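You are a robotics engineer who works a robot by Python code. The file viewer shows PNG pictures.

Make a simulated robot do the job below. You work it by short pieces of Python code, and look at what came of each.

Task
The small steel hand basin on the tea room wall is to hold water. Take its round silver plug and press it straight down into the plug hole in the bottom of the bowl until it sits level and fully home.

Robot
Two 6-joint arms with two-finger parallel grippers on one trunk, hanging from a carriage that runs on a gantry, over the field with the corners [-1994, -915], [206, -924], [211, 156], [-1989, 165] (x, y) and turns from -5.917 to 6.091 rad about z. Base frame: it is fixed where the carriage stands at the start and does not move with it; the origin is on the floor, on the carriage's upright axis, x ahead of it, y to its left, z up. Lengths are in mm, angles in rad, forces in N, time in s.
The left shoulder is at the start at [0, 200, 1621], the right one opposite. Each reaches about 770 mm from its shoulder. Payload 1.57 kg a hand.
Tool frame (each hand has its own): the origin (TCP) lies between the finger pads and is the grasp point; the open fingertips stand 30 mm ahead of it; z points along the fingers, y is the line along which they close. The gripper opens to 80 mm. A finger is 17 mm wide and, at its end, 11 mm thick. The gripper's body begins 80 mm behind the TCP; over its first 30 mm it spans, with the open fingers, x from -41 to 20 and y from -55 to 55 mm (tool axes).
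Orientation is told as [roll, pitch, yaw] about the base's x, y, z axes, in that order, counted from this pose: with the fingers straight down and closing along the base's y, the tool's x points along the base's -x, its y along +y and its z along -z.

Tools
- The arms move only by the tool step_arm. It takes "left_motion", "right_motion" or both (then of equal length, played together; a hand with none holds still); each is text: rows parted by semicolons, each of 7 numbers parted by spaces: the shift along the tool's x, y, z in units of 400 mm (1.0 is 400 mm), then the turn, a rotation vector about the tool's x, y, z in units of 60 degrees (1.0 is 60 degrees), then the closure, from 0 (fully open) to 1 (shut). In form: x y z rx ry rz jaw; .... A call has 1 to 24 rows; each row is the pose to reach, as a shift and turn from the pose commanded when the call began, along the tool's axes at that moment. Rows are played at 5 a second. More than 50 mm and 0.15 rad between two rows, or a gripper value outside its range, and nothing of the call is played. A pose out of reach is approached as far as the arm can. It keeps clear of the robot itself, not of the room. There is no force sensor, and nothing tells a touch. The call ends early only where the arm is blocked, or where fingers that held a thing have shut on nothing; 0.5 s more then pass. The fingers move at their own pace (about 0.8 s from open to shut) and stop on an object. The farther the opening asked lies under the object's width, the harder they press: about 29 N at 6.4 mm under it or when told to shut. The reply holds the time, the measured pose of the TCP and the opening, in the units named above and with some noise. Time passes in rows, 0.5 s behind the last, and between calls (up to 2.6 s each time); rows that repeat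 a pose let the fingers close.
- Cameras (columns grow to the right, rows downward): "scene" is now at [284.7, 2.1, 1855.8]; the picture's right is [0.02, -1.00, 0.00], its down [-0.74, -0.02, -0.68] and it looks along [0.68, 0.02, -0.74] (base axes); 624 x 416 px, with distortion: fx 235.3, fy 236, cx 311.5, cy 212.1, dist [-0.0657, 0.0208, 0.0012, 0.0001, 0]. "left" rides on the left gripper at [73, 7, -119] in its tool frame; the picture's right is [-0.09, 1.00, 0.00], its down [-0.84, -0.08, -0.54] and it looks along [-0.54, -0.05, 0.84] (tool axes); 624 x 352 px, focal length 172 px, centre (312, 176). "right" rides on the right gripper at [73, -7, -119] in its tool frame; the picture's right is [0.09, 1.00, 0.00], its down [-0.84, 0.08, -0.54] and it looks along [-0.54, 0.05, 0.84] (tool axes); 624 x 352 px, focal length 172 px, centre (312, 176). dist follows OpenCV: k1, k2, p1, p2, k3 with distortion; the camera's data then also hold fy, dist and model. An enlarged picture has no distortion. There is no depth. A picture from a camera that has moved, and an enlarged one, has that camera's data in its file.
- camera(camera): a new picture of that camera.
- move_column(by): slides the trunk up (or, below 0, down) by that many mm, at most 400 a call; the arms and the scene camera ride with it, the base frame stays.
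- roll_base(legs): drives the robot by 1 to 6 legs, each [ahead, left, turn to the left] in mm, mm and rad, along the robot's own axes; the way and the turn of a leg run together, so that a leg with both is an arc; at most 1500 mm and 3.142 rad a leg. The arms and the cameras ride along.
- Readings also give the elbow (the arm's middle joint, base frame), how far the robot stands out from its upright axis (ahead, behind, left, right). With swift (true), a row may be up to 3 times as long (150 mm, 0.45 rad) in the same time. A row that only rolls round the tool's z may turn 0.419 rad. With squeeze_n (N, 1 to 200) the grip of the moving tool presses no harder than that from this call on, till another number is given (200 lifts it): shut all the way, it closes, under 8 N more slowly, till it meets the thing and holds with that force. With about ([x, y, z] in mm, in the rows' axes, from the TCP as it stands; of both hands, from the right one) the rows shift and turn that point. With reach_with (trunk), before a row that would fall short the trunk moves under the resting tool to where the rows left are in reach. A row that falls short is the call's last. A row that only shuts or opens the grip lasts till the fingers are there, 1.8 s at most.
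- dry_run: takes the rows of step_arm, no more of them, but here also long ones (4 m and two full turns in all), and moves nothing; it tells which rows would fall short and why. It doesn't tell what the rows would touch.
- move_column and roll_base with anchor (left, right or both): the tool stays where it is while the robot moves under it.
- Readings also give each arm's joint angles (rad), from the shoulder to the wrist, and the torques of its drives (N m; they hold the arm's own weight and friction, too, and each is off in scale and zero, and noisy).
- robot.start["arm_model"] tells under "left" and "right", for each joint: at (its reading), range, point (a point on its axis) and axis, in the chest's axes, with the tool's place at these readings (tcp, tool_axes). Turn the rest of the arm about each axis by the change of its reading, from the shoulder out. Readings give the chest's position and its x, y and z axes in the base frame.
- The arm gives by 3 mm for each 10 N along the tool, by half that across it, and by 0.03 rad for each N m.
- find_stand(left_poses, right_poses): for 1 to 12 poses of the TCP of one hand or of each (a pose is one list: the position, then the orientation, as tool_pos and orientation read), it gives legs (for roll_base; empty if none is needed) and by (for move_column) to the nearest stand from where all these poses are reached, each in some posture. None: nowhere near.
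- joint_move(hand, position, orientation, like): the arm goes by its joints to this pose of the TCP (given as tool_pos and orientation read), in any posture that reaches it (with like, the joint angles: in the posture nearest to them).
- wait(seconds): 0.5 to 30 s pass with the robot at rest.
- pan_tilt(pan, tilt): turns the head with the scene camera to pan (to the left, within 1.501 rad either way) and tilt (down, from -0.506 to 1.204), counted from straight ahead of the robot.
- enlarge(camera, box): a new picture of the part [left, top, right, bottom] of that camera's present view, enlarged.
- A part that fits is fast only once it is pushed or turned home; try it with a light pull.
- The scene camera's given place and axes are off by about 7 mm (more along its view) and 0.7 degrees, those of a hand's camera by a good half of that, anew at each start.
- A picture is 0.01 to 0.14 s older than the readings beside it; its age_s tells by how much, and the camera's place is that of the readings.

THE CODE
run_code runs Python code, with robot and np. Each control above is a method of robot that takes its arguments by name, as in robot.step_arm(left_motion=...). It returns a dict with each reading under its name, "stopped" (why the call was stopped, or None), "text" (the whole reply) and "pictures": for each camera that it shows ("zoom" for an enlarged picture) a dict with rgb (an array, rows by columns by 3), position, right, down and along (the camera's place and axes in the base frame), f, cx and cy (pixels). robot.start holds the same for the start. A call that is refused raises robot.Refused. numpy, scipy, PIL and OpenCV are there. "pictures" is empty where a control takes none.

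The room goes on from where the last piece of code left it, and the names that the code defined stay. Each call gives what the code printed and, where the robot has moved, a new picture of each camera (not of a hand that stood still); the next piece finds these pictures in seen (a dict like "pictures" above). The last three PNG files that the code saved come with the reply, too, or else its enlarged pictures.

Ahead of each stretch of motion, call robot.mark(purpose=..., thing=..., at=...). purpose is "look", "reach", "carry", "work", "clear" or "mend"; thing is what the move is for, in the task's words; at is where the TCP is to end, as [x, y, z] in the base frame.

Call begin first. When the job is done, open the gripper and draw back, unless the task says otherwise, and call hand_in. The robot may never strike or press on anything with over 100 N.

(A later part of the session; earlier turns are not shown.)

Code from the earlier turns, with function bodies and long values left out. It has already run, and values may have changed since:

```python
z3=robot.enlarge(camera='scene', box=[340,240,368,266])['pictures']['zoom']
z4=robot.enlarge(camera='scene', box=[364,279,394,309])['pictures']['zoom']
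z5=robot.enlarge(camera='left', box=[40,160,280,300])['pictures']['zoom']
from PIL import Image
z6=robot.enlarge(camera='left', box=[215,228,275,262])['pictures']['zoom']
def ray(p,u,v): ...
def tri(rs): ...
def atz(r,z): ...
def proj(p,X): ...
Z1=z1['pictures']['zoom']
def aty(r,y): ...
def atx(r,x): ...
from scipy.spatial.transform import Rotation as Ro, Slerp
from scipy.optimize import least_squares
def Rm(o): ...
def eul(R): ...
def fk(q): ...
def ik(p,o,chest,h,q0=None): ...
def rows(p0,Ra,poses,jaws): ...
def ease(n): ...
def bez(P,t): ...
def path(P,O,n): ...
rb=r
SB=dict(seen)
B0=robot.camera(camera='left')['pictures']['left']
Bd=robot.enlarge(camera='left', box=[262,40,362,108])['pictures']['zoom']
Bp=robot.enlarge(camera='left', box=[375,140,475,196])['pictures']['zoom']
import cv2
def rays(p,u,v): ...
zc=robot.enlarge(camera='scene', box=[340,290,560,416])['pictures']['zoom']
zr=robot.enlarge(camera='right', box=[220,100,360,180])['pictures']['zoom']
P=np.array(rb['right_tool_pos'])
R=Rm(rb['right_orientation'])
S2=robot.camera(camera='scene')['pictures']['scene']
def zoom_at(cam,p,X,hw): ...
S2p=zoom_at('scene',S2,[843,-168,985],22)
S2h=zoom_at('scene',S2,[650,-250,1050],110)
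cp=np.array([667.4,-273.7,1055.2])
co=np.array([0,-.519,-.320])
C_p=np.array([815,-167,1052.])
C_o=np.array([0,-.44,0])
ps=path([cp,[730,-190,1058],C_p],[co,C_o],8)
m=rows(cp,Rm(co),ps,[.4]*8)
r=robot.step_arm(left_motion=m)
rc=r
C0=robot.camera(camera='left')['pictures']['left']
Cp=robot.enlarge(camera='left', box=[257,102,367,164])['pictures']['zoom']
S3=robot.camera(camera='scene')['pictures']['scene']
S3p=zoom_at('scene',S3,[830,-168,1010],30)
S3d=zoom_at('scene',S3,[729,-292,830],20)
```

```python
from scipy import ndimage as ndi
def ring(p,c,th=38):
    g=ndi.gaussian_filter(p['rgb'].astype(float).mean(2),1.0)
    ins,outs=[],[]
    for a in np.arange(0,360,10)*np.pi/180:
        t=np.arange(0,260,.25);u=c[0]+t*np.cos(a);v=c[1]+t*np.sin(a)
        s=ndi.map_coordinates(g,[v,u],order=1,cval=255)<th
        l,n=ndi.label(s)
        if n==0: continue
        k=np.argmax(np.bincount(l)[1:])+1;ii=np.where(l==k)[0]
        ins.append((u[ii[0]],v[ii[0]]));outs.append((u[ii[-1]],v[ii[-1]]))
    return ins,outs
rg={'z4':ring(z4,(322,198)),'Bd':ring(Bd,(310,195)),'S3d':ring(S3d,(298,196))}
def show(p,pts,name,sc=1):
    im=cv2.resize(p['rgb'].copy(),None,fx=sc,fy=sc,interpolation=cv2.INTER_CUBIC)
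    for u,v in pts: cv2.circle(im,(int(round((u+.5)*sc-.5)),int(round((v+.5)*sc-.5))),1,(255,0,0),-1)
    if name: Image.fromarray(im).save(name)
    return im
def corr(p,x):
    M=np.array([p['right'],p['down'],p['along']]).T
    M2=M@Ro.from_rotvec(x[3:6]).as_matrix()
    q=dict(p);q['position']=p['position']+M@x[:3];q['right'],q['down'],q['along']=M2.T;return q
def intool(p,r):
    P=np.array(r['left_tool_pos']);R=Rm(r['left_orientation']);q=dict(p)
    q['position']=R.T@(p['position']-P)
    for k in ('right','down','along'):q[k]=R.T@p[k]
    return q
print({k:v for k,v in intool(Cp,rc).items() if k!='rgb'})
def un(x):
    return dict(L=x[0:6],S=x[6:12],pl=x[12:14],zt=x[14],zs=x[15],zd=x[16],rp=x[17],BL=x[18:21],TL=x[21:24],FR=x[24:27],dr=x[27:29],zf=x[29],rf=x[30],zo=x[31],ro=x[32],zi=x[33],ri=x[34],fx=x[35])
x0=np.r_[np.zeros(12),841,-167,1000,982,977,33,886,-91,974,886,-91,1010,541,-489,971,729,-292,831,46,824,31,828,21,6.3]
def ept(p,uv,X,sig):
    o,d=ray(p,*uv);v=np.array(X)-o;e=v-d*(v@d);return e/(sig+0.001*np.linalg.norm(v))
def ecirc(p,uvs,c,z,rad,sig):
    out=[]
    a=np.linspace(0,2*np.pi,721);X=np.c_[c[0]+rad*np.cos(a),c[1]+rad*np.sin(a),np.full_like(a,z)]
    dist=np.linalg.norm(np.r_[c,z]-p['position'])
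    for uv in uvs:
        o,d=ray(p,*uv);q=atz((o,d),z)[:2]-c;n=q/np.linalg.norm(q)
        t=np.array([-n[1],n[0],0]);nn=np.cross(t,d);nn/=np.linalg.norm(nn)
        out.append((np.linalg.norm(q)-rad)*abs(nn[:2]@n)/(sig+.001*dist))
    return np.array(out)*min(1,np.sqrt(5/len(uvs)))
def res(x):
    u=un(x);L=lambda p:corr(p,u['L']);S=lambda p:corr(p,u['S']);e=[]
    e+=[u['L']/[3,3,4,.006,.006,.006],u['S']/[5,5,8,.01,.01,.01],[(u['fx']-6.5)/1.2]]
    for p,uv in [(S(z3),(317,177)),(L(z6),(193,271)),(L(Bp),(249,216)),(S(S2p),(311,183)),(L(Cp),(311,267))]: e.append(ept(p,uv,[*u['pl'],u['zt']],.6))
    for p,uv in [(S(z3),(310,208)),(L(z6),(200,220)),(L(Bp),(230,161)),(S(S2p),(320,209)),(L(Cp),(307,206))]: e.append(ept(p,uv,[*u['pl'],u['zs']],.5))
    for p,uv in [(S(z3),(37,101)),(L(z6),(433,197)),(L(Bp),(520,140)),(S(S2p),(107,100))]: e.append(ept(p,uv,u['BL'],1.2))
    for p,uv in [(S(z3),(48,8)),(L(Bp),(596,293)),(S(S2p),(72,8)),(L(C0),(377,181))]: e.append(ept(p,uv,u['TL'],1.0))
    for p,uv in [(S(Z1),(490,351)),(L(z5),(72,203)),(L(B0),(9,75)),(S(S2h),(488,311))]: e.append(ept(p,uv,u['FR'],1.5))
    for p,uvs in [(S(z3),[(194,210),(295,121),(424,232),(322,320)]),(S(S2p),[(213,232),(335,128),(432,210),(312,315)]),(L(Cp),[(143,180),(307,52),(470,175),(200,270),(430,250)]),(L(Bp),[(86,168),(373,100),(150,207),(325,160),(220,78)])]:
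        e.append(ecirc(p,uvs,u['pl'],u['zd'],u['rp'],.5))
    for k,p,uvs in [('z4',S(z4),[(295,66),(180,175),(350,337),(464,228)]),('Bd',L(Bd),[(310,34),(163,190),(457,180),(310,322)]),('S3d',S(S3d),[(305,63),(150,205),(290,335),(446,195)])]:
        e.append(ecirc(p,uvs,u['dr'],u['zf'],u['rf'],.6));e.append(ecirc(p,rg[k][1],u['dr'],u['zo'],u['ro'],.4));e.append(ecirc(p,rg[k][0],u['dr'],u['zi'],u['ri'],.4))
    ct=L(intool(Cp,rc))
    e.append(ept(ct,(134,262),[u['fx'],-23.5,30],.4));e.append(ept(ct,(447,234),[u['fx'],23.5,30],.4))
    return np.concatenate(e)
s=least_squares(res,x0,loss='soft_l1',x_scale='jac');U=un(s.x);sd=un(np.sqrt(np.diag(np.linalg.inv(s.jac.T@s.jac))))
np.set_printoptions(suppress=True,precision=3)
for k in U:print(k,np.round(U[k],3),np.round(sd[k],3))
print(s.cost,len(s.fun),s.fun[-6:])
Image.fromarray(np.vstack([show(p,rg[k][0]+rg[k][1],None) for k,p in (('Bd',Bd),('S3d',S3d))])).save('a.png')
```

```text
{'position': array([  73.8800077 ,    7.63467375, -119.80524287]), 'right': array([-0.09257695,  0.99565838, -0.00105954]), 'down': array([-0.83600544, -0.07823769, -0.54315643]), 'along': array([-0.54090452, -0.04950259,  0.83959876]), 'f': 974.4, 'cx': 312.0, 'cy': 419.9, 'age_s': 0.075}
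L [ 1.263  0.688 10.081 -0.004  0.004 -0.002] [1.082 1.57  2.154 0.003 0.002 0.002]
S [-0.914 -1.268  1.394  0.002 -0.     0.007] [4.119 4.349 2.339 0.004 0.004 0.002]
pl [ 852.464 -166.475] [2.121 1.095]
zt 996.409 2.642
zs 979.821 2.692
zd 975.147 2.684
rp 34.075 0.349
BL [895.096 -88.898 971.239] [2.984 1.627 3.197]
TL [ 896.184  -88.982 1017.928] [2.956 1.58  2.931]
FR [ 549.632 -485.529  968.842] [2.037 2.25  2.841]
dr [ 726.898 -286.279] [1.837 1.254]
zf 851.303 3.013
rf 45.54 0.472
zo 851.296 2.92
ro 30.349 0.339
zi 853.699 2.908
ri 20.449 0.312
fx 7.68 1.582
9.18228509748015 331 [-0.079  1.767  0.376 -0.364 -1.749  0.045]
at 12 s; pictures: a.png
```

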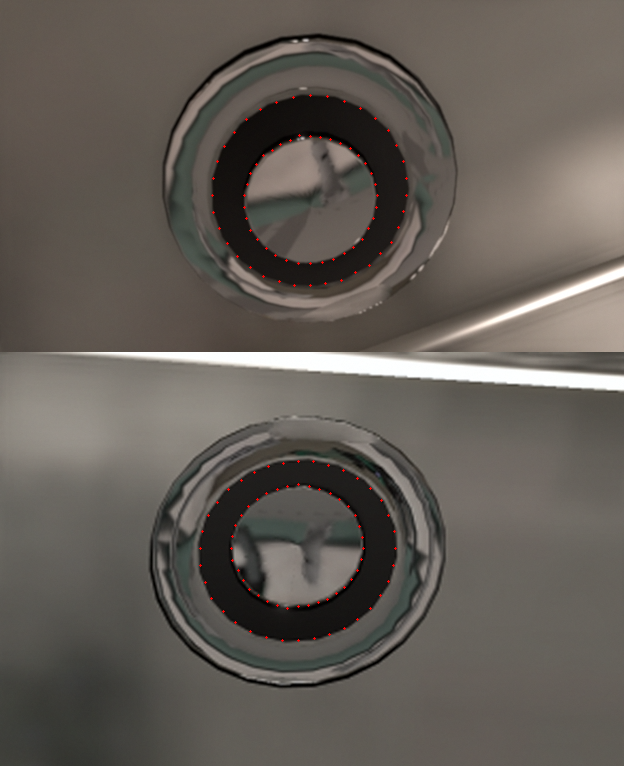

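```python
L0=robot.start['pictures']['left']
def crop(p,b,sc): return cv2.resize(p['rgb'][b[1]:b[3],b[0]:b[2]],None,fx=sc,fy=sc,interpolation=cv2.INTER_CUBIC)
im=np.vstack([crop(L0,(245,132,380,172),9),crop(C0,(245,132,380,172),9),crop(B0,(245,132,380,172),9)])
Image.fromarray(np.clip(im*1.8,0,255).astype('uint8')).save('a.png')
def res2(x): return res(x)[:-6]
s2=least_squares(res2,s.x,loss='soft_l1',x_scale='jac');U2=un(s2.x);sd=un(np.sqrt(np.diag(np.linalg.inv(s2.jac.T@s2.jac))))
for k in U2:print(k,np.round(U2[k],3),np.round(sd[k],3))
print(s2.cost)
Cf=robot.enlarge(camera='left', box=[190,130,430,266])['pictures']['zoom']
Image.fromarray(np.clip(Cf['rgb']*1.6,0,255).astype('uint8')).resize((1248,704),Image.BICUBIC).save('b.png')
```

```text
L [ 2.18   0.381  7.713 -0.004  0.004 -0.002] [2.915 2.617 2.671 0.003 0.002 0.003]
S [-1.171 -0.618  0.053  0.002 -0.002  0.007] [4.291 4.265 2.804 0.004 0.004 0.002]
pl [ 850.134 -165.299] [2.202 2.799]
zt 997.603 3.776
zs 981.046 3.821
zd 976.396 3.815
rp 33.997 0.34
BL [892.736 -87.672 972.386] [3.041 3.076 4.213]
TL [ 894.212  -87.733 1018.801] [2.999 3.114 4.021]
FR [ 547.843 -484.368  969.867] [2.119 3.293 3.827]
dr [ 725.232 -284.858] [1.929 2.885]
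zf 851.991 3.944
rf 45.558 0.473
zo 851.99 3.87
ro 30.36 0.339
zi 854.393 3.858
ri 20.457 0.312
fx 6.5 1.2
5.91629749037391
at 12 s; pictures: a.png, b.png
```

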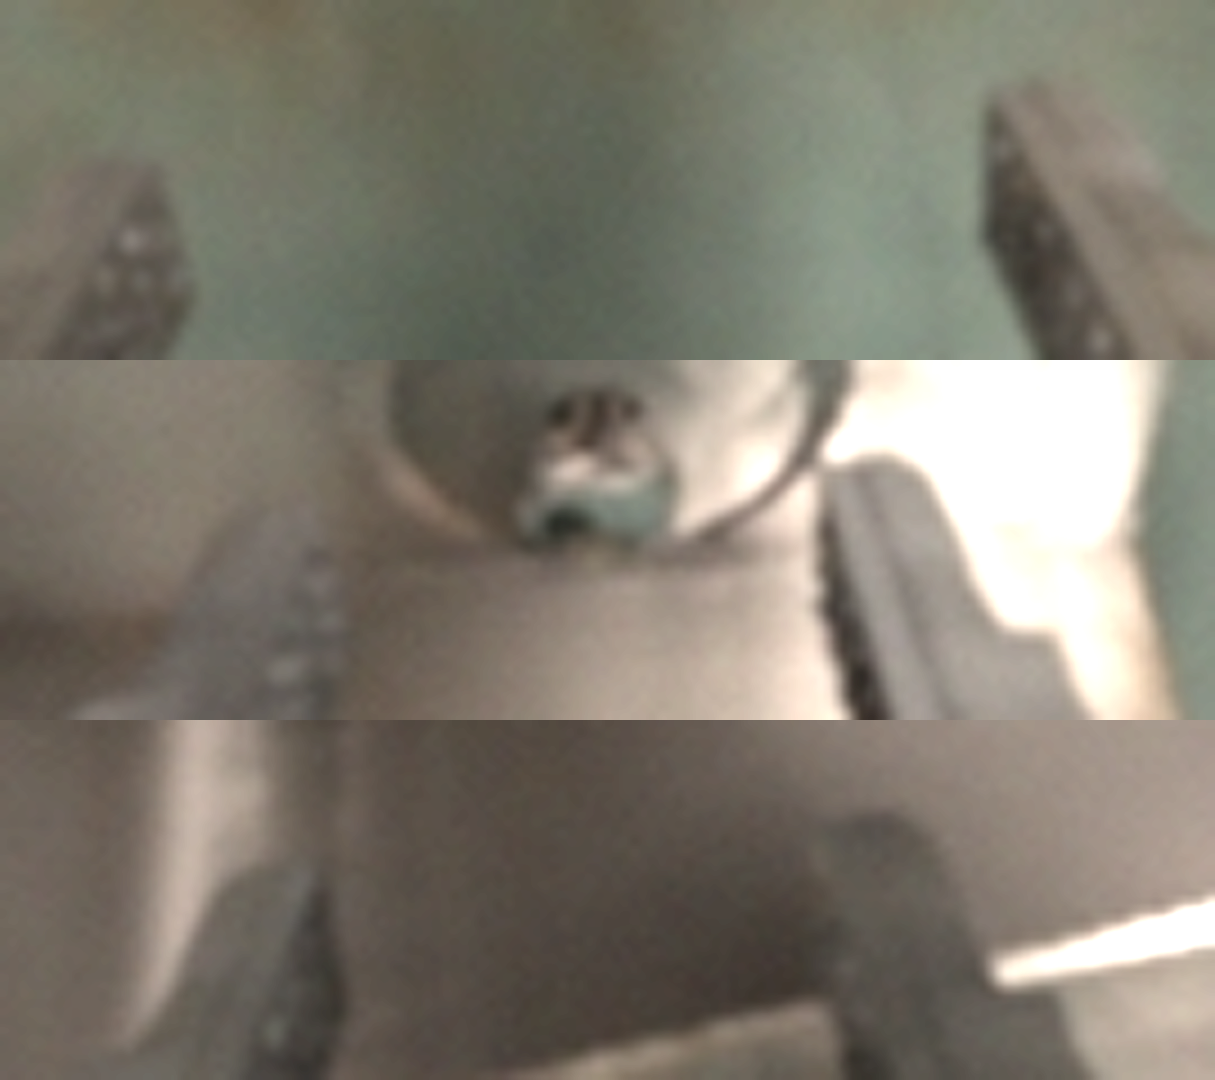

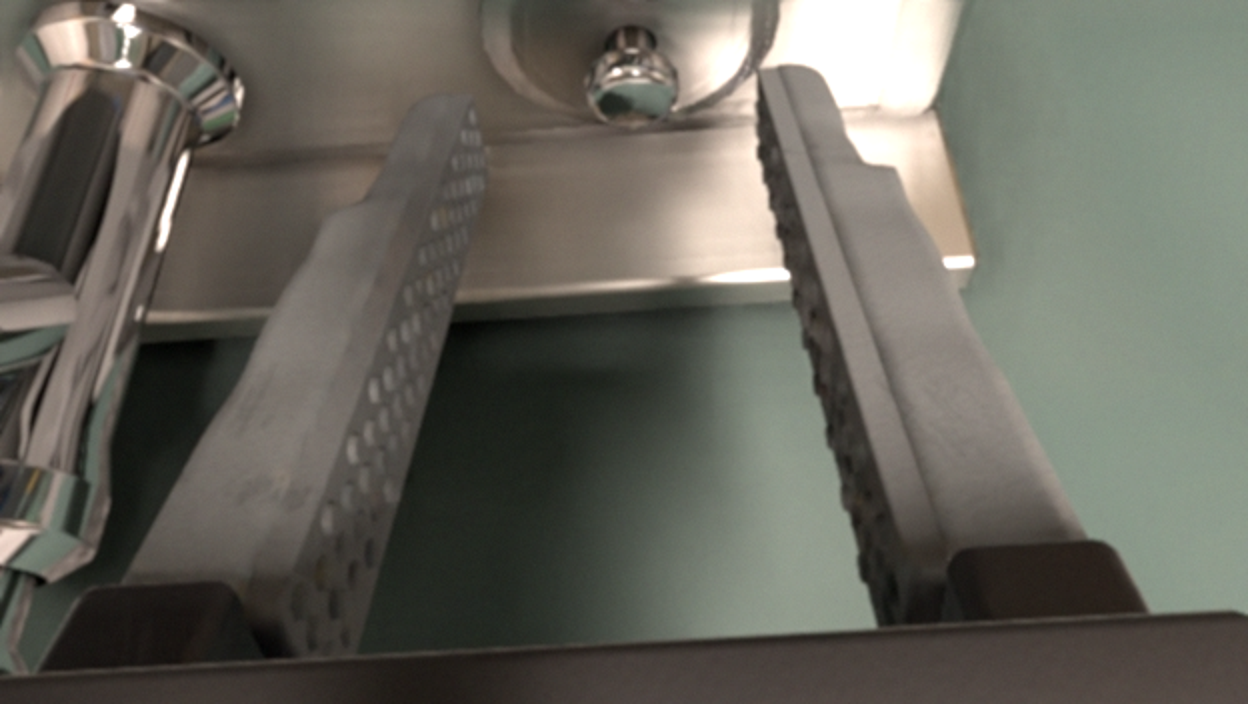

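```python
def res3(x):
    e=res(x)[:-6];e[2]*=4/8;u=un(x);ct=corr(intool(Cp,rc),u['L'])
    return np.r_[e,ept(ct,(134,262),[u['fx'],-24.5,30],.4),ept(ct,(447,234),[u['fx'],24.5,30],.4)]
s=least_squares(res3,s.x,loss='soft_l1',x_scale='jac');U=un(s.x)
for k in U:print(k,np.round(U[k],3))
G_o=np.array([0,-.40,0]);knob=np.r_[U['pl'],U['zs']+11.5]
G_p=knob-23*Rm(G_o)[:,2];print(G_p)
off=np.array(rc['left_tool_pos'])-C_p
G_c=G_p-off
ps=path([C_p,G_c+[-12,0,26],G_c],[C_o,G_o],6)
m=rows(C_p,Rm(C_o),ps,[.4]*6)
d=robot.dry_run(left_motion=m)['text'];print(d)
if d.startswith('every row') and np.linalg.norm(G_p-[843.3,-166.5,1012.5])<4:
    robot.mark(purpose='reach',thing='round silver plug',at=G_p.tolist())
    rg_=robot.step_arm(left_motion=m);print(rg_['text'])
    Gp=robot.enlarge(camera='left', box=[247,112,377,186])['pictures']['zoom']
    S4p=zoom_at('scene',S3,[840,-168,1000],25)
```

```text
L [ 1.341  1.27   9.061 -0.004  0.004 -0.001]
S [-0.885 -1.127  0.547  0.003 -0.001  0.007]
pl [ 851.767 -166.306]
zt 997.649
zs 981.083
zd 976.419
rp 34.039
BL [894.336 -88.723 972.517]
TL [ 895.511  -88.841 1019.116]
FR [ 549.18  -485.346  969.858]
dr [ 726.521 -286.043]
zf 852.257
rf 45.553
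zo 852.246
ro 30.359
zi 854.646
ri 20.457
fx 7.178
[ 842.811 -166.306 1013.768]
rows 6 max step [11.678  0.01 ]
every row is in reach
t: 13.2
left_tool_pos: [842.4, -166.5, 1013.8]
left_orientation: [0.0, -0.402, 0.0]
left_opening: 47.0
left_joint angles: [1.482, 0.476, 0.0, 0.574, 0.04, -0.649, -0.087]
left_joint torques: [-0.45, 6.39, 0.38, 2.61, -0.01, 0.48, 0.03]
left_elbow: [568.3, -177.0, 1370.1]
right_tool_pos: [-36.5, -613.9, 1000.3]
right_orientation: [0.0, 0.001, -1.423]
right_opening: 79.9
right_joint angles: [0.258, 0.585, 0.0, 0.374, 0.0, -0.96, -0.258]
right_joint torques: [0.08, 9.93, 1.06, 3.27, -0.09, -0.06, -0.05]
right_elbow: [-19.4, -439.7, 1385.5]
left joints allow a turn about the tool's z of: [2.793, -2.967]
trunk travel left (down, up): [-621.0, 15.0]
robot x, y, heading: [202.6, -217.9, -1.42]
stands out: [402.0, 94.0, 665.0, 349.0]
chest position: [201.3, -217.5, 1620.6]
chest axes: [[0.1476, -0.989, 0.0], [0.989, 0.1476, 0.0], [0.0, 0.0, 1.0]]
head pan, tilt: [1.499, 1.098]
at 13 s; pictures: scene, left, 042_zoom.png, 043_zoom.png
```

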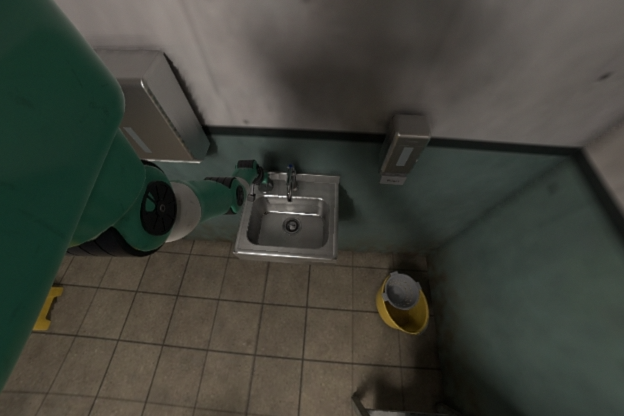

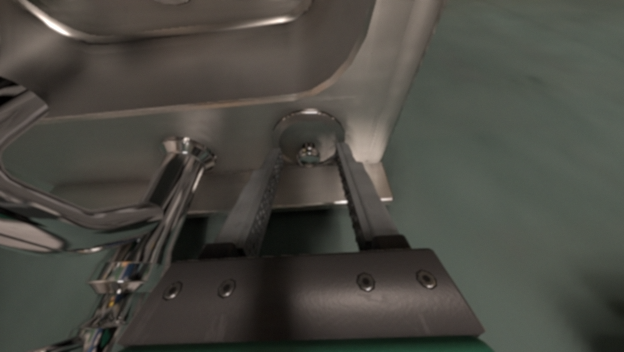

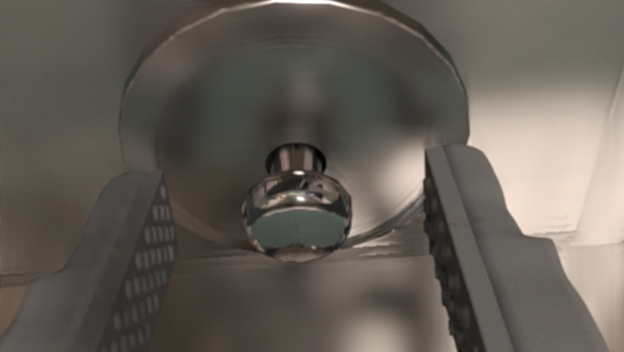

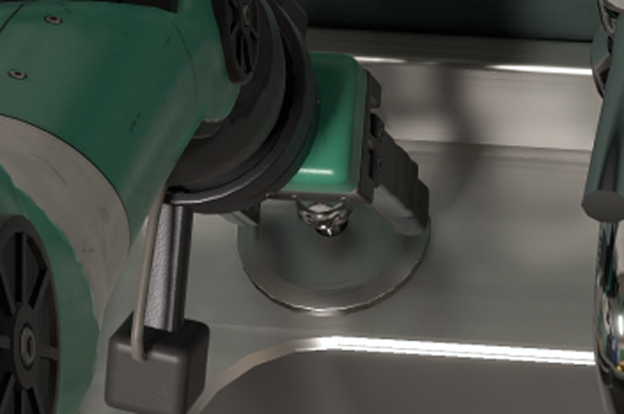

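```python
def res4(x):
    u=un(x);p=corr(Gp,u['L']);P=np.array(rg_['left_tool_pos']);R=Rm(rg_['left_orientation'])
    return np.r_[res3(x),ept(p,(298,228),[*u['pl'],u['zt']],.6),ept(p,(296,163),[*u['pl'],u['zs']],.5),
      ecirc(p,[(119,125),(298,1),(469,120),(170,35),(420,35),(400,228)],u['pl'],u['zd'],u['rp'],.5)]
s=least_squares(res4,s.x,loss='soft_l1',x_scale='jac');U=un(s.x)
for k in U:print(k,np.round(U[k],3))
print(s.fun[-12:])
P=np.array(rg_['left_tool_pos']);R=Rm(rg_['left_orientation'])
print('knob in tool',R.T@(np.r_[U['pl'],U['zs']+11.5]-P))
pts=[proj(corr(S4p,U['S']),P+R@[a,b,30]) for a in (-7,7) for b in (-24.5,-34,24.5)]
show(S4p,pts+[proj(corr(S4p,U['S']),[*U['pl'],U['zs']])],'a.png',2)
print([ (P+R@[a,0,30]).round(1) for a in (-8.5,8.5)])
```

```text
L [ 2.012  1.787 10.276 -0.001  0.001 -0.004]
S [-0.497 -1.171  1.534  0.003 -0.     0.007]
pl [ 852.342 -167.449]
zt 996.425
zs 979.905
zd 975.51
rp 33.948
BL [895.082 -89.911 971.07 ]
TL [ 896.37   -89.565 1017.905]
FR [ 549.187 -485.934  970.367]
dr [ 727.057 -287.021]
zf 851.165
rf 45.583
zo 851.171
ro 30.377
zi 853.589
ri 20.468
fx 6.872
[ 0.86   0.826  0.959  0.751  0.959  0.696  0.579 -0.639 -1.393  0.815
 -0.53  -0.847]
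knob in tool [-0.387 -0.949 24.5  ]
[array([ 862. , -166.5,  989.5]), array([ 846.3, -166.5,  982.9])]
at 13 s; pictures: a.png
```

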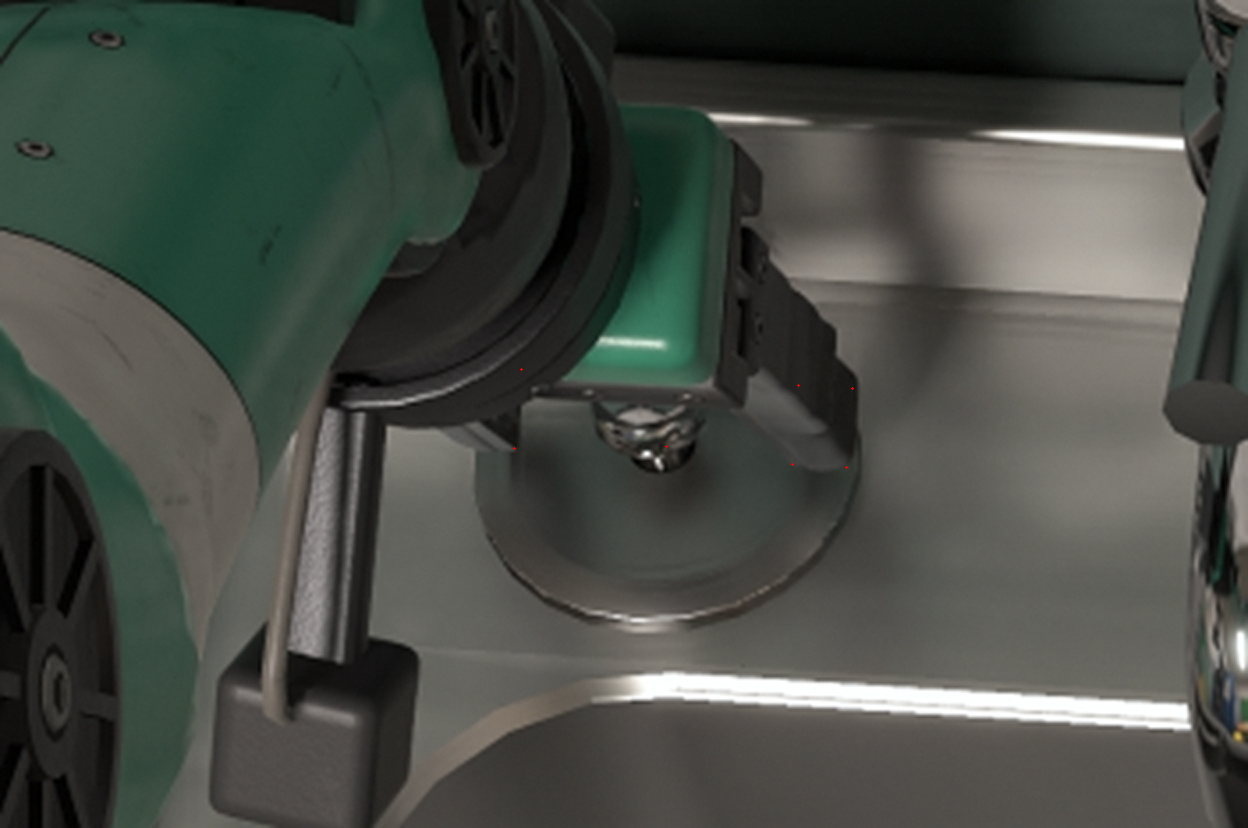

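```python
G2=G_c+[0.3,-.7,-1.6]
m=rows(G_c,Rm(G_o),[(G2,Rm(G_o))]*2,[.6,1])
robot.mark(purpose='reach',thing='round silver plug',at=[843,-167,1012])
rh=robot.step_arm(left_motion=m);print(rh['text'])
Hp=robot.enlarge(camera='left', box=[237,100,387,185])['pictures']['zoom']
def seg(a,b,r): return [(np.array(a)+(np.array(b)-a)*t,r) for t in np.linspace(0,1,12)]
tap=seg([768,-288,1015],[775,-288,1045],12)+seg([775,-288,1045],[845,-288,1050],13)+seg([775,-288,1115],[862,-288,1111],10)+seg([862,-288,975],[862,-288,1105],22)
boxes=[([-20,-35,-80],[10,35,30]),([-41,-55,-110],[20,55,-80]),([-60,-50,-260],[50,50,-110]),([55,-12,-140],[95,25,-100])]
def clear(p,R):
    out=[]
    for lo,hi in boxes:
        out.append(min(np.linalg.norm(np.maximum(0,np.maximum(lo-R.T@(X-p),R.T@(X-p)-hi)))-r for X,r in tap))
    c=p+R@[0,0,23]-[0,0,16]
    out.append(min(np.hypot(max(0,np.linalg.norm((X-c)[:2])-34),max(0,abs(X[2]-c[2])-5))-r for X,r in tap))
    return np.round(out),c.round()
D_o=np.array([0,-.4,-.7]);D_p=np.r_[U['dr']-(Rm(D_o)@[0,0,23])[:2],1005]
ps=path([G2,G2+[-4,0,50],[740,-165,1035],[700,-240,1015],D_p],[G_o,G_o,[0,-.47,-.25],[0,-.43,-.6],D_o],13)
for p,R in ps: print(p.round(),ik(p,eul(R),np.array([201.3,-217.5,1620.6]),-1.4227)[0],clear(p,R))
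mc=rows(G2,Rm(G_o),ps,[1]*13);print(robot.dry_run(left_motion=mc)['text'])
```

```text
rows 2 max step [1.772 0.   ]
t: 14.1
left_tool_pos: [843.2, -167.3, 1013.5]
left_orientation: [-0.001, -0.402, 0.0]
left_opening: 19.6
left_joint angles: [1.482, 0.497, 0.0, 0.524, 0.042, -0.62, -0.089]
left_joint torques: [-0.32, 5.45, 0.35, 2.71, -0.02, 0.15, 0.01]
left_elbow: [573.7, -178.2, 1371.0]
right_tool_pos: [-36.3, -613.9, 1000.2]
right_orientation: [0.0, 0.001, -1.423]
right_opening: 79.9
right_joint angles: [0.258, 0.585, 0.0, 0.374, 0.0, -0.96, -0.258]
right_joint torques: [0.56, 9.94, 0.8, 3.1, -0.12, -0.03, -0.12]
right_elbow: [-17.6, -441.5, 1389.4]
left joints allow a turn about the tool's z of: [2.793, -2.967]
trunk travel left (down, up): [-621.0, 15.0]
robot x, y, heading: [202.6, -217.9, -1.42]
stands out: [402.0, 94.0, 664.0, 349.0]
chest position: [201.4, -217.5, 1620.6]
chest axes: [[0.1476, -0.9891, 0.0], [0.9891, 0.1476, 0.0001], [-0.0001, 0.0, 1.0]]
head pan, tilt: [1.499, 1.098]
[ 843. -166. 1017.] [ 1.48  0.47  0.    0.61  0.04 -0.68 -0.09] (array([ 65.,  46.,  58., 104.,  66.]), array([ 852., -166.,  980.]))
[ 840. -166. 1025.] [ 1.49  0.41  0.    0.75  0.04 -0.76 -0.09] (array([ 64.,  47.,  62., 104.,  66.]), array([ 849., -167.,  988.]))
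[ 832. -167. 1033.] [ 1.49  0.34  0.    0.9   0.05 -0.84 -0.12] (array([ 63.,  51.,  64., 107.,  67.]), array([ 842., -167.,  996.]))
[ 818. -169. 1039.] [ 1.5   0.26  0.    1.06  0.07 -0.91 -0.18] (array([ 62.,  55.,  66., 113.,  67.]), array([ 827., -170., 1002.]))
[ 796. -174. 1040.] [ 1.51  0.17  0.    1.19  0.11 -0.95 -0.27] (array([ 63.,  51.,  66., 125.,  70.]), array([ 806., -176., 1003.]))
[ 772. -185. 1037.] [ 1.51  0.09  0.    1.28  0.16 -0.96 -0.39] (array([ 52.,  42.,  61., 138.,  57.]), array([ 781., -187., 1000.]))
[ 749. -200. 1031.] [ 1.5   0.02  0.    1.33  0.21 -0.96 -0.51] (array([ 33.,  45.,  56., 150.,  42.]), array([ 758., -203.,  994.]))
[ 731. -218. 1024.] [ 1.47 -0.02  0.    1.35  0.25 -0.96 -0.6 ] (array([ 24.,  56.,  60., 157.,  32.]), array([ 740., -223.,  987.]))
[ 720. -238. 1017.] [ 1.42 -0.03  0.    1.33  0.27 -0.95 -0.66] (array([ 28.,  59.,  59., 156.,  28.]), array([ 728., -243.,  980.]))
[ 716. -256. 1011.] [ 1.36 -0.02  0.    1.3   0.27 -0.94 -0.68] (array([ 25.,  53.,  50., 148.,  28.]), array([ 723., -262.,  974.]))
[ 717. -270. 1008.] [ 1.32  0.01  0.    1.25  0.27 -0.93 -0.69] (array([ 18.,  44.,  39., 138.,  29.]), array([ 724., -276.,  971.]))
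[ 719. -278. 1006.] [ 1.29  0.03  0.    1.22  0.26 -0.92 -0.68] (array([ 12.,  37.,  30., 129.,  30.]), array([ 726., -284.,  969.]))
[ 720. -281. 1005.] [ 1.28  0.04  0.    1.21  0.26 -0.92 -0.68] (array([ 10.,  34.,  27., 126.,  31.]), array([ 727., -287.,  968.]))
rows 13 max step [28.215  0.11 ]
every row is in reach
at 14 s; pictures: scene, left, 046_zoom.png
```

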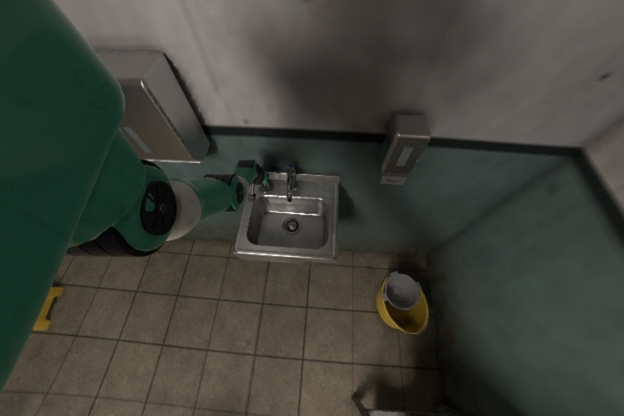

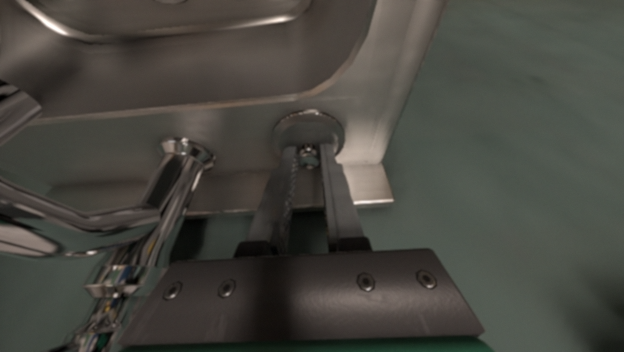

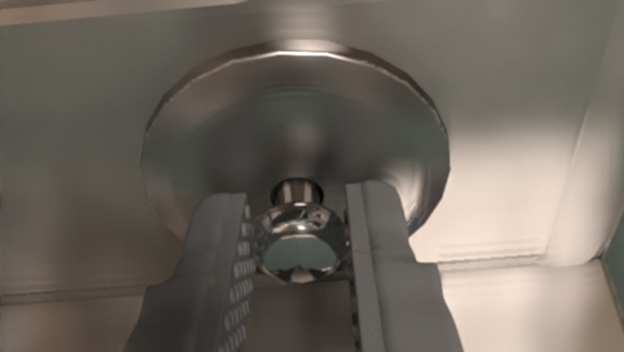

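```python
D_p=np.array([713,-279,1003.])
ps=path([G2,G2+[-4,0,50],[740,-165,1035],[700,-235,1013],D_p],[G_o,G_o,[0,-.49,-.25],[0,-.44,-.6],D_o],13)
print([ik(p,eul(R),np.array([201.3,-217.5,1620.6]),-1.4227)[0][5].item() for p,R in ps],[clear(p,R)[0].min().item() for p,R in ps])
print([clear(D_p-[0,0,d],Rm(D_o))[0].min().item() for d in range(0,80,10)],[clear(np.array([720,-281,z]),Rm(D_o))[0].min().item() for z in range(880,930,10)])
mc=rows(G2,Rm(G_o),ps,[1]*13);d=robot.dry_run(left_motion=mc)['text'];print(d)
if d.startswith('every'):
    robot.mark(purpose='carry',thing='round silver plug',at=D_p.tolist())
    rd=robot.step_arm(left_motion=mc);print(rd['text'])
    D0=robot.camera(camera='left')['pictures']['left']
    Dd=robot.enlarge(camera='left', box=[232,45,392,135])['pictures']['zoom']
    Dp=robot.enlarge(camera='left', box=[237,100,387,185])['pictures']['zoom']
    if rd['stopped'] is None and rd['left_opening']>17 and min(clear(D_p-[0,0,d],Rm(D_o))[0].min() for d in range(0,80,10))>=10:
        robot.mark(purpose='carry',thing='round silver plug',at=(D_p-[0,0,72]).tolist())
        re_=robot.move_column(by=-72);print(re_['text'])
        Ed=robot.enlarge(camera='left', box=[222,68,402,170])['pictures']['zoom']
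```

```text
[-0.68, -0.76, -0.84, -0.9, -0.94, -0.95, -0.95, -0.94, -0.94, -0.93, -0.92, -0.92, -0.91] [46.0, 47.0, 51.0, 55.0, 51.0, 43.0, 35.0, 27.0, 31.0, 30.0, 24.0, 19.0, 17.0]
[17.0, 21.0, 25.0, 28.0, 32.0, 33.0, 32.0, 30.0] [19.0, 17.0, 18.0, 20.0, 21.0]
rows 13 max step [28.273  0.11 ]
every row is in reach
t: 17.4
left_tool_pos: [712.2, -278.7, 1003.0]
left_orientation: [-0.001, -0.4, -0.704]
left_opening: 19.6
left_joint angles: [1.285, 0.019, 0.0, 1.213, 0.267, -0.909, -0.696]
left_joint torques: [-0.63, 2.77, 0.34, 3.26, 0.08, 0.25, 0.04]
left_elbow: [439.8, -194.2, 1317.8]
right_tool_pos: [-36.5, -613.9, 1000.3]
right_orientation: [0.0, 0.001, -1.423]
right_opening: 79.9
right_joint angles: [0.258, 0.585, 0.0, 0.374, 0.0, -0.96, -0.258]
right_joint torques: [0.23, 10.24, 1.09, 3.28, -0.1, -0.05, -0.08]
right_elbow: [-17.3, -440.0, 1385.7]
left joints allow a turn about the tool's z of: [2.269, -3.665]
trunk travel left (down, up): [-621.0, 15.0]
robot x, y, heading: [202.6, -217.9, -1.42]
stands out: [402.0, 94.0, 525.0, 349.0]
chest position: [201.3, -217.5, 1620.6]
chest axes: [[0.1476, -0.989, 0.0], [0.989, 0.1476, 0.0], [0.0, 0.0, 1.0]]
head pan, tilt: [1.499, 1.098]
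t: 19.0
left_tool_pos: [712.6, -279.4, 929.9]
left_orientation: [-0.001, -0.4, -0.704]
left_opening: 19.6
left_joint angles: [1.285, 0.019, 0.0, 1.213, 0.267, -0.909, -0.695]
left_joint torques: [-0.55, 2.74, 0.35, 3.28, 0.09, 0.26, 0.04]
left_elbow: [438.9, -196.6, 1247.2]
right_tool_pos: [-36.0, -612.6, 928.5]
right_orientation: [0.0, 0.001, -1.423]
right_opening: 79.9
right_joint angles: [0.258, 0.586, 0.0, 0.372, 0.0, -0.956, -0.258]
right_joint torques: [0.5, 9.76, 0.96, 2.99, 0.0, -0.04, -0.13]
right_elbow: [-14.8, -440.0, 1315.4]
trunk travel left (down, up): [-549.0, 87.0]
robot x, y, heading: [202.6, -217.9, -1.42]
stands out: [402.0, 94.0, 525.0, 349.0]
chest position: [202.4, -217.5, 1550.3]
chest axes: [[0.1476, -0.9891, 0.0], [0.9891, 0.1476, 0.0], [0.0, 0.0, 1.0]]
head pan, tilt: [1.499, 1.098]
at 19 s; pictures: scene, right, left, 052_zoom.png, 053_zoom.png, 055_zoom.png
```

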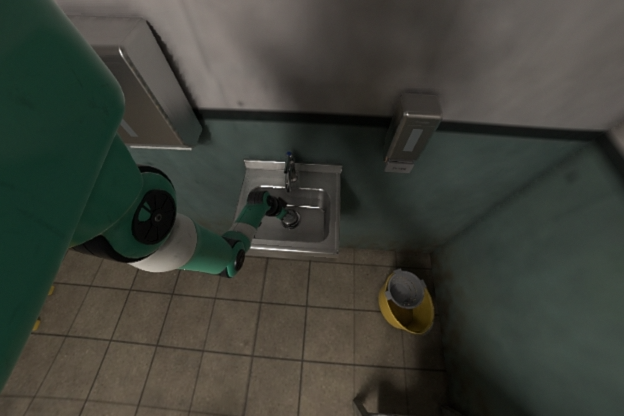

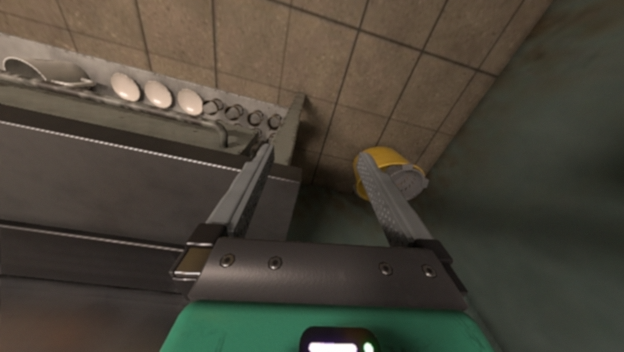

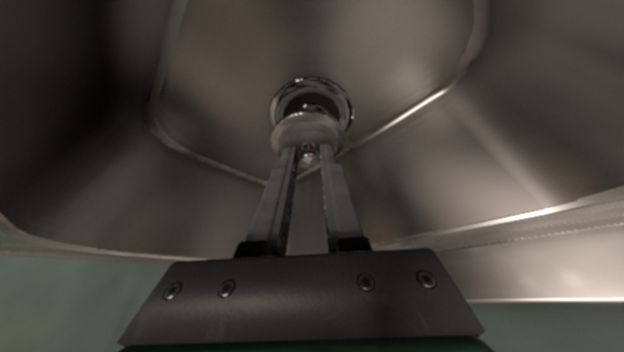

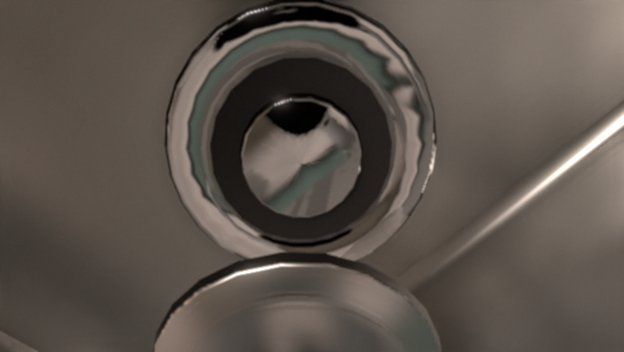

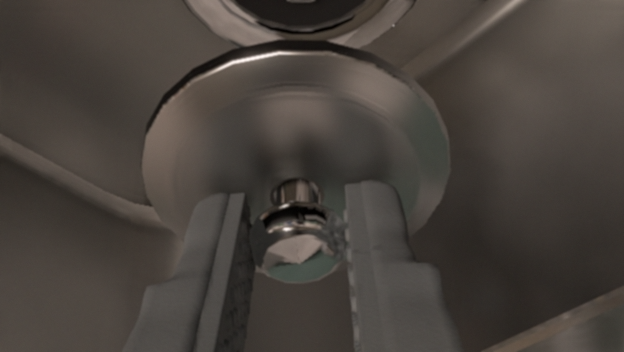

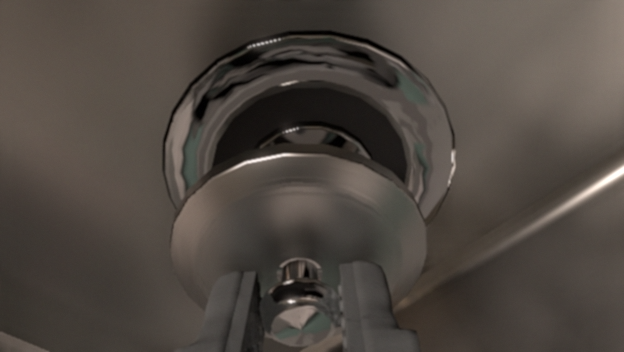

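```python
S5=robot.camera(camera='scene')['pictures']['scene']
S5d=zoom_at('scene',S5,[725,-286,868],20)
rg['Dd']=ring(Dd,(302,160),th=52)
def res5(y):
    x=y[:36];u=un(x);e=[res4(x)]
    p=corr(Dd,u['L'])
    e.append(ecirc(p,[(166,140),(437,145),(300,1),(205,42),(395,42),(200,228),(410,218)],u['dr'],u['zf'],u['rf'],.5))
    e.append(ecirc(p,[(211,150),(392,150),(300,57),(300,233)],u['dr'],u['zo'],u['ro'],.5))
    e.append(ecirc(p,[(242,158),(361,158),(300,97),(302,217)],u['dr'],u['zi'],u['ri'],.5))
    p=corr(Ed,u['L'])
    e.append(ecirc(p,[(163,160),(456,160),(310,31),(200,76),(420,78),(436,212),(174,207)],u['dr'],u['zf'],u['rf'],.4))
    e.append(ecirc(p,[(170,245),(427,245),(300,152),(215,177),(385,177),(200,305)],y[36:38],y[38],u['rp'],.4))
    e.append(ept(p,(299,271),[*y[36:38],y[38]+u['zs']-u['zd']],.5))
    e.append(ept(p,(300,322),[*y[36:38],y[38]+u['zt']-u['zd']],.6))
    return np.concatenate(e)
s5=least_squares(res5,np.r_[s.x,720,-285,892],loss='soft_l1',x_scale='jac');U=un(s5.x)
for k in U:print(k,np.round(U[k],3))
print('plug now',s5.x[36:],s5.fun[-34:].round(1))
def circ(p,c,z,r): return [proj(p,[c[0]+r*np.cos(a),c[1]+r*np.sin(a),z]) for a in np.arange(0,6.28,.15)]
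for p,n in ((corr(Ed,U['L']),'a.png'),(corr(S5d,U['S']),'b.png')):
    show(p,circ(p,U['dr'],U['zf'],U['rf'])+circ(p,U['dr'],U['zo'],U['ro'])+circ(p,s5.x[36:38],s5.x[38],U['rp']),n,2)
P=np.array(re_['left_tool_pos']);R=Rm(re_['left_orientation'])
P1=np.array(rh['left_tool_pos']);R1=Rm(rh['left_orientation'])
print('by kinematics',P+R@R1.T@(np.r_[U['pl'],U['zd']]-P1))
```

```text
L [ 2.115  1.577  8.607 -0.002  0.001 -0.003]
S [-0.325 -1.468  0.156  0.001 -0.001  0.007]
pl [ 850.486 -167.071]
zt 997.693
zs 980.961
zd 976.882
rp 33.843
BL [893.06  -89.504 972.348]
TL [ 894.708  -89.206 1018.879]
FR [ 547.89  -485.682  971.067]
dr [ 725.011 -286.301]
zf 854.006
rf 44.926
zo 852.841
ro 30.277
zi 855.417
ri 20.301
fx 7.213
plug now [ 719.381 -286.169  893.297] [ 0.3  0.2  0.1  0.2 -0.7  0.1 -0.1  0.5  0.   0.2 -2.6 -0.  -0.9  0.1
 -0.4 -0.5  0.5 -0.2 -0.7 -1.4 -0.6 -0.1  0.3  0.5  0.  -0.5 -0.3 -0.2
  0.4 -0.2  0.4  0.1  0.3 -0.1]
by kinematics [ 718.246 -283.894  893.267]
at 19 s; pictures: a.png, b.png
```

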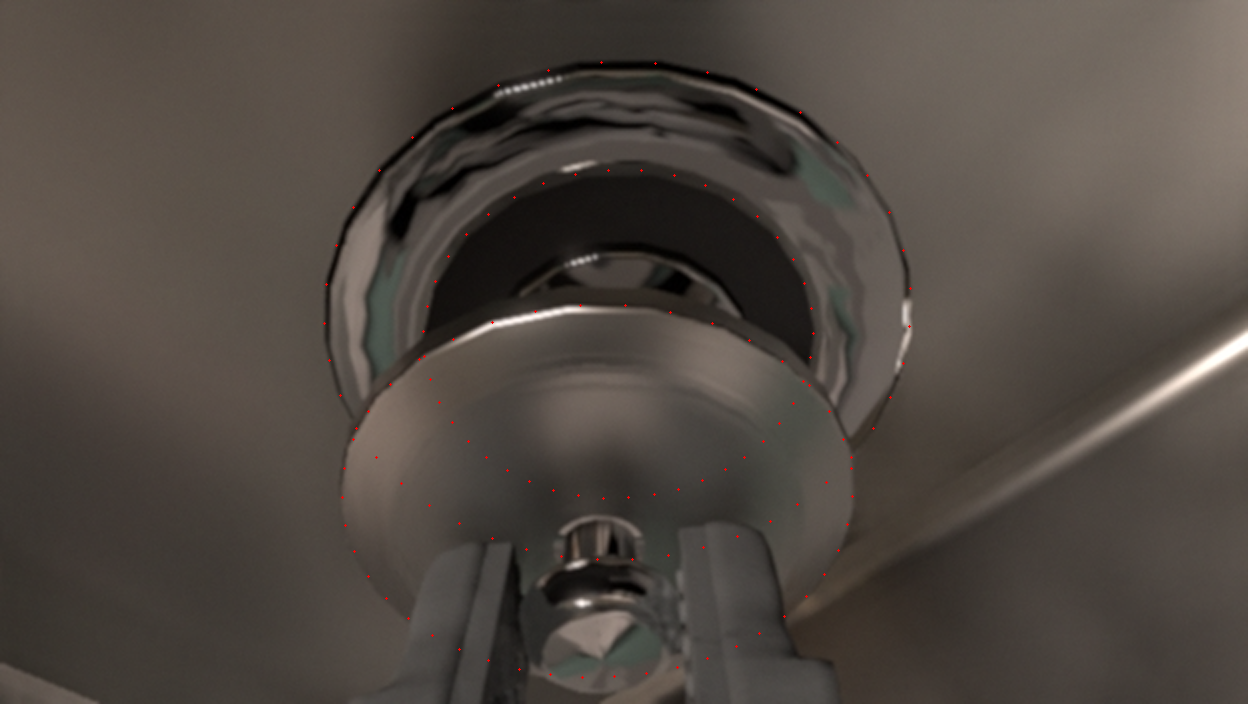

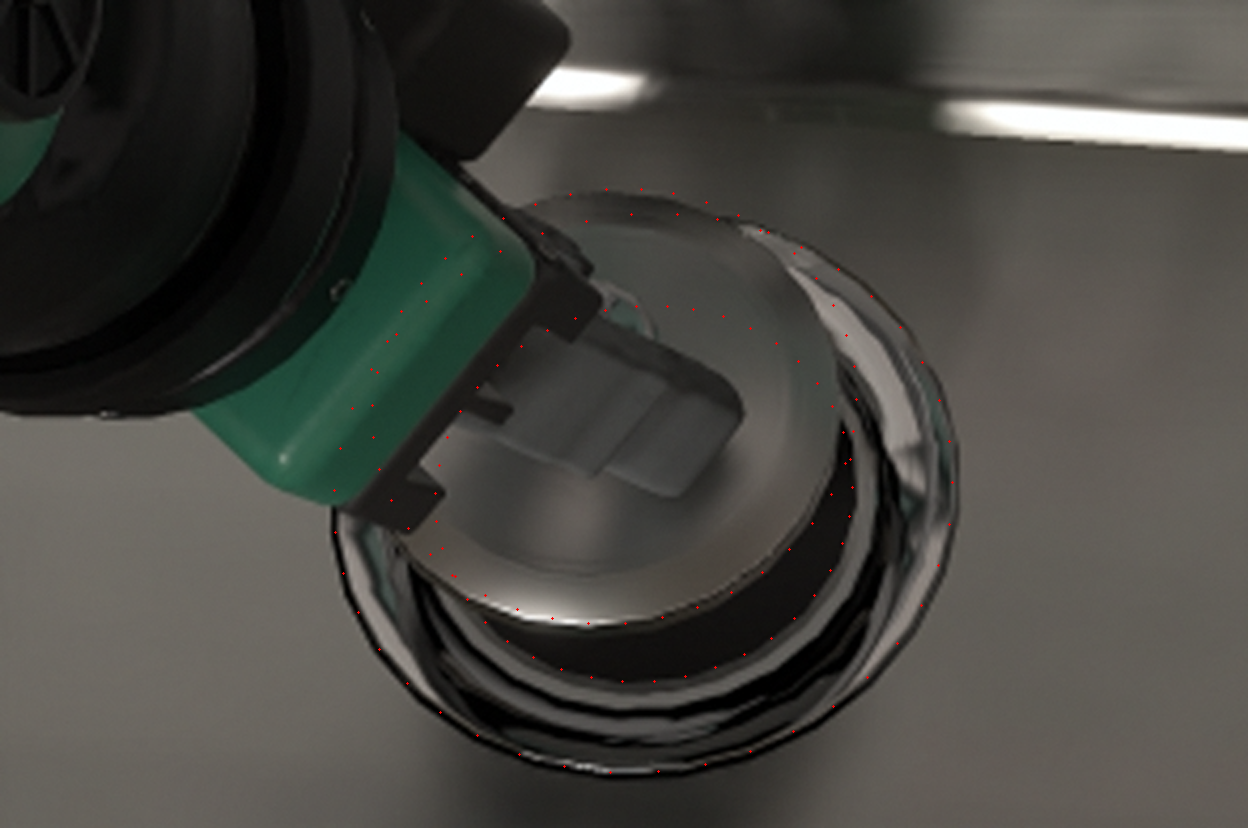

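```python
E_c=D_p-[0,0,72]
F_c=E_c+[5.3,-.4,-26]
ps=path([E_c,E_c+[5.3,-.4,-10],F_c],[D_o,D_o],5)
m=rows(E_c,Rm(D_o),ps,[1]*5)
robot.mark(purpose='carry',thing='round silver plug',at=F_c.tolist())
rf=robot.step_arm(left_motion=m);print(rf['text'])
Fd=robot.enlarge(camera='left', box=[232,90,392,180])['pictures']['zoom']
S6d=zoom_at('scene',S5,[725,-286,868],20)
for p,n in ((corr(Fd,U['L']),'a.png'),(corr(S6d,U['S']),'b.png')):
    show(p,circ(p,U['dr'],U['zf'],U['rf'])+circ(p,U['dr'],s5.x[38]-26,U['rp']),n,2)
```

```text
rows 5 max step [7.855 0.   ]
t: 20.4
left_tool_pos: [718.0, -280.4, 905.4]
left_orientation: [-0.001, -0.4, -0.704]
left_opening: 19.6
left_joint angles: [1.283, 0.096, 0.0, 0.991, 0.304, -0.77, -0.749]
left_joint torques: [-0.48, 3.64, 0.32, 2.76, 0.1, 0.4, -0.01]
left_elbow: [461.7, -196.7, 1254.5]
right_tool_pos: [-36.0, -612.6, 928.3]
right_orientation: [0.0, 0.001, -1.423]
right_opening: 79.9
right_joint angles: [0.258, 0.585, 0.0, 0.372, 0.0, -0.956, -0.258]
right_joint torques: [0.32, 10.21, 0.76, 2.85, -0.09, -0.04, -0.08]
right_elbow: [-14.8, -440.0, 1315.4]
left joints allow a turn about the tool's z of: [2.269, -3.665]
trunk travel left (down, up): [-549.0, 87.0]
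robot x, y, heading: [202.6, -217.9, -1.42]
stands out: [402.0, 94.0, 530.0, 349.0]
chest position: [202.4, -217.5, 1550.3]
chest axes: [[0.1476, -0.989, 0.0], [0.989, 0.1476, 0.0], [0.0, 0.0, 1.0]]
head pan, tilt: [1.499, 1.098]
at 20 s; pictures: scene, left, a.png, b.png
```

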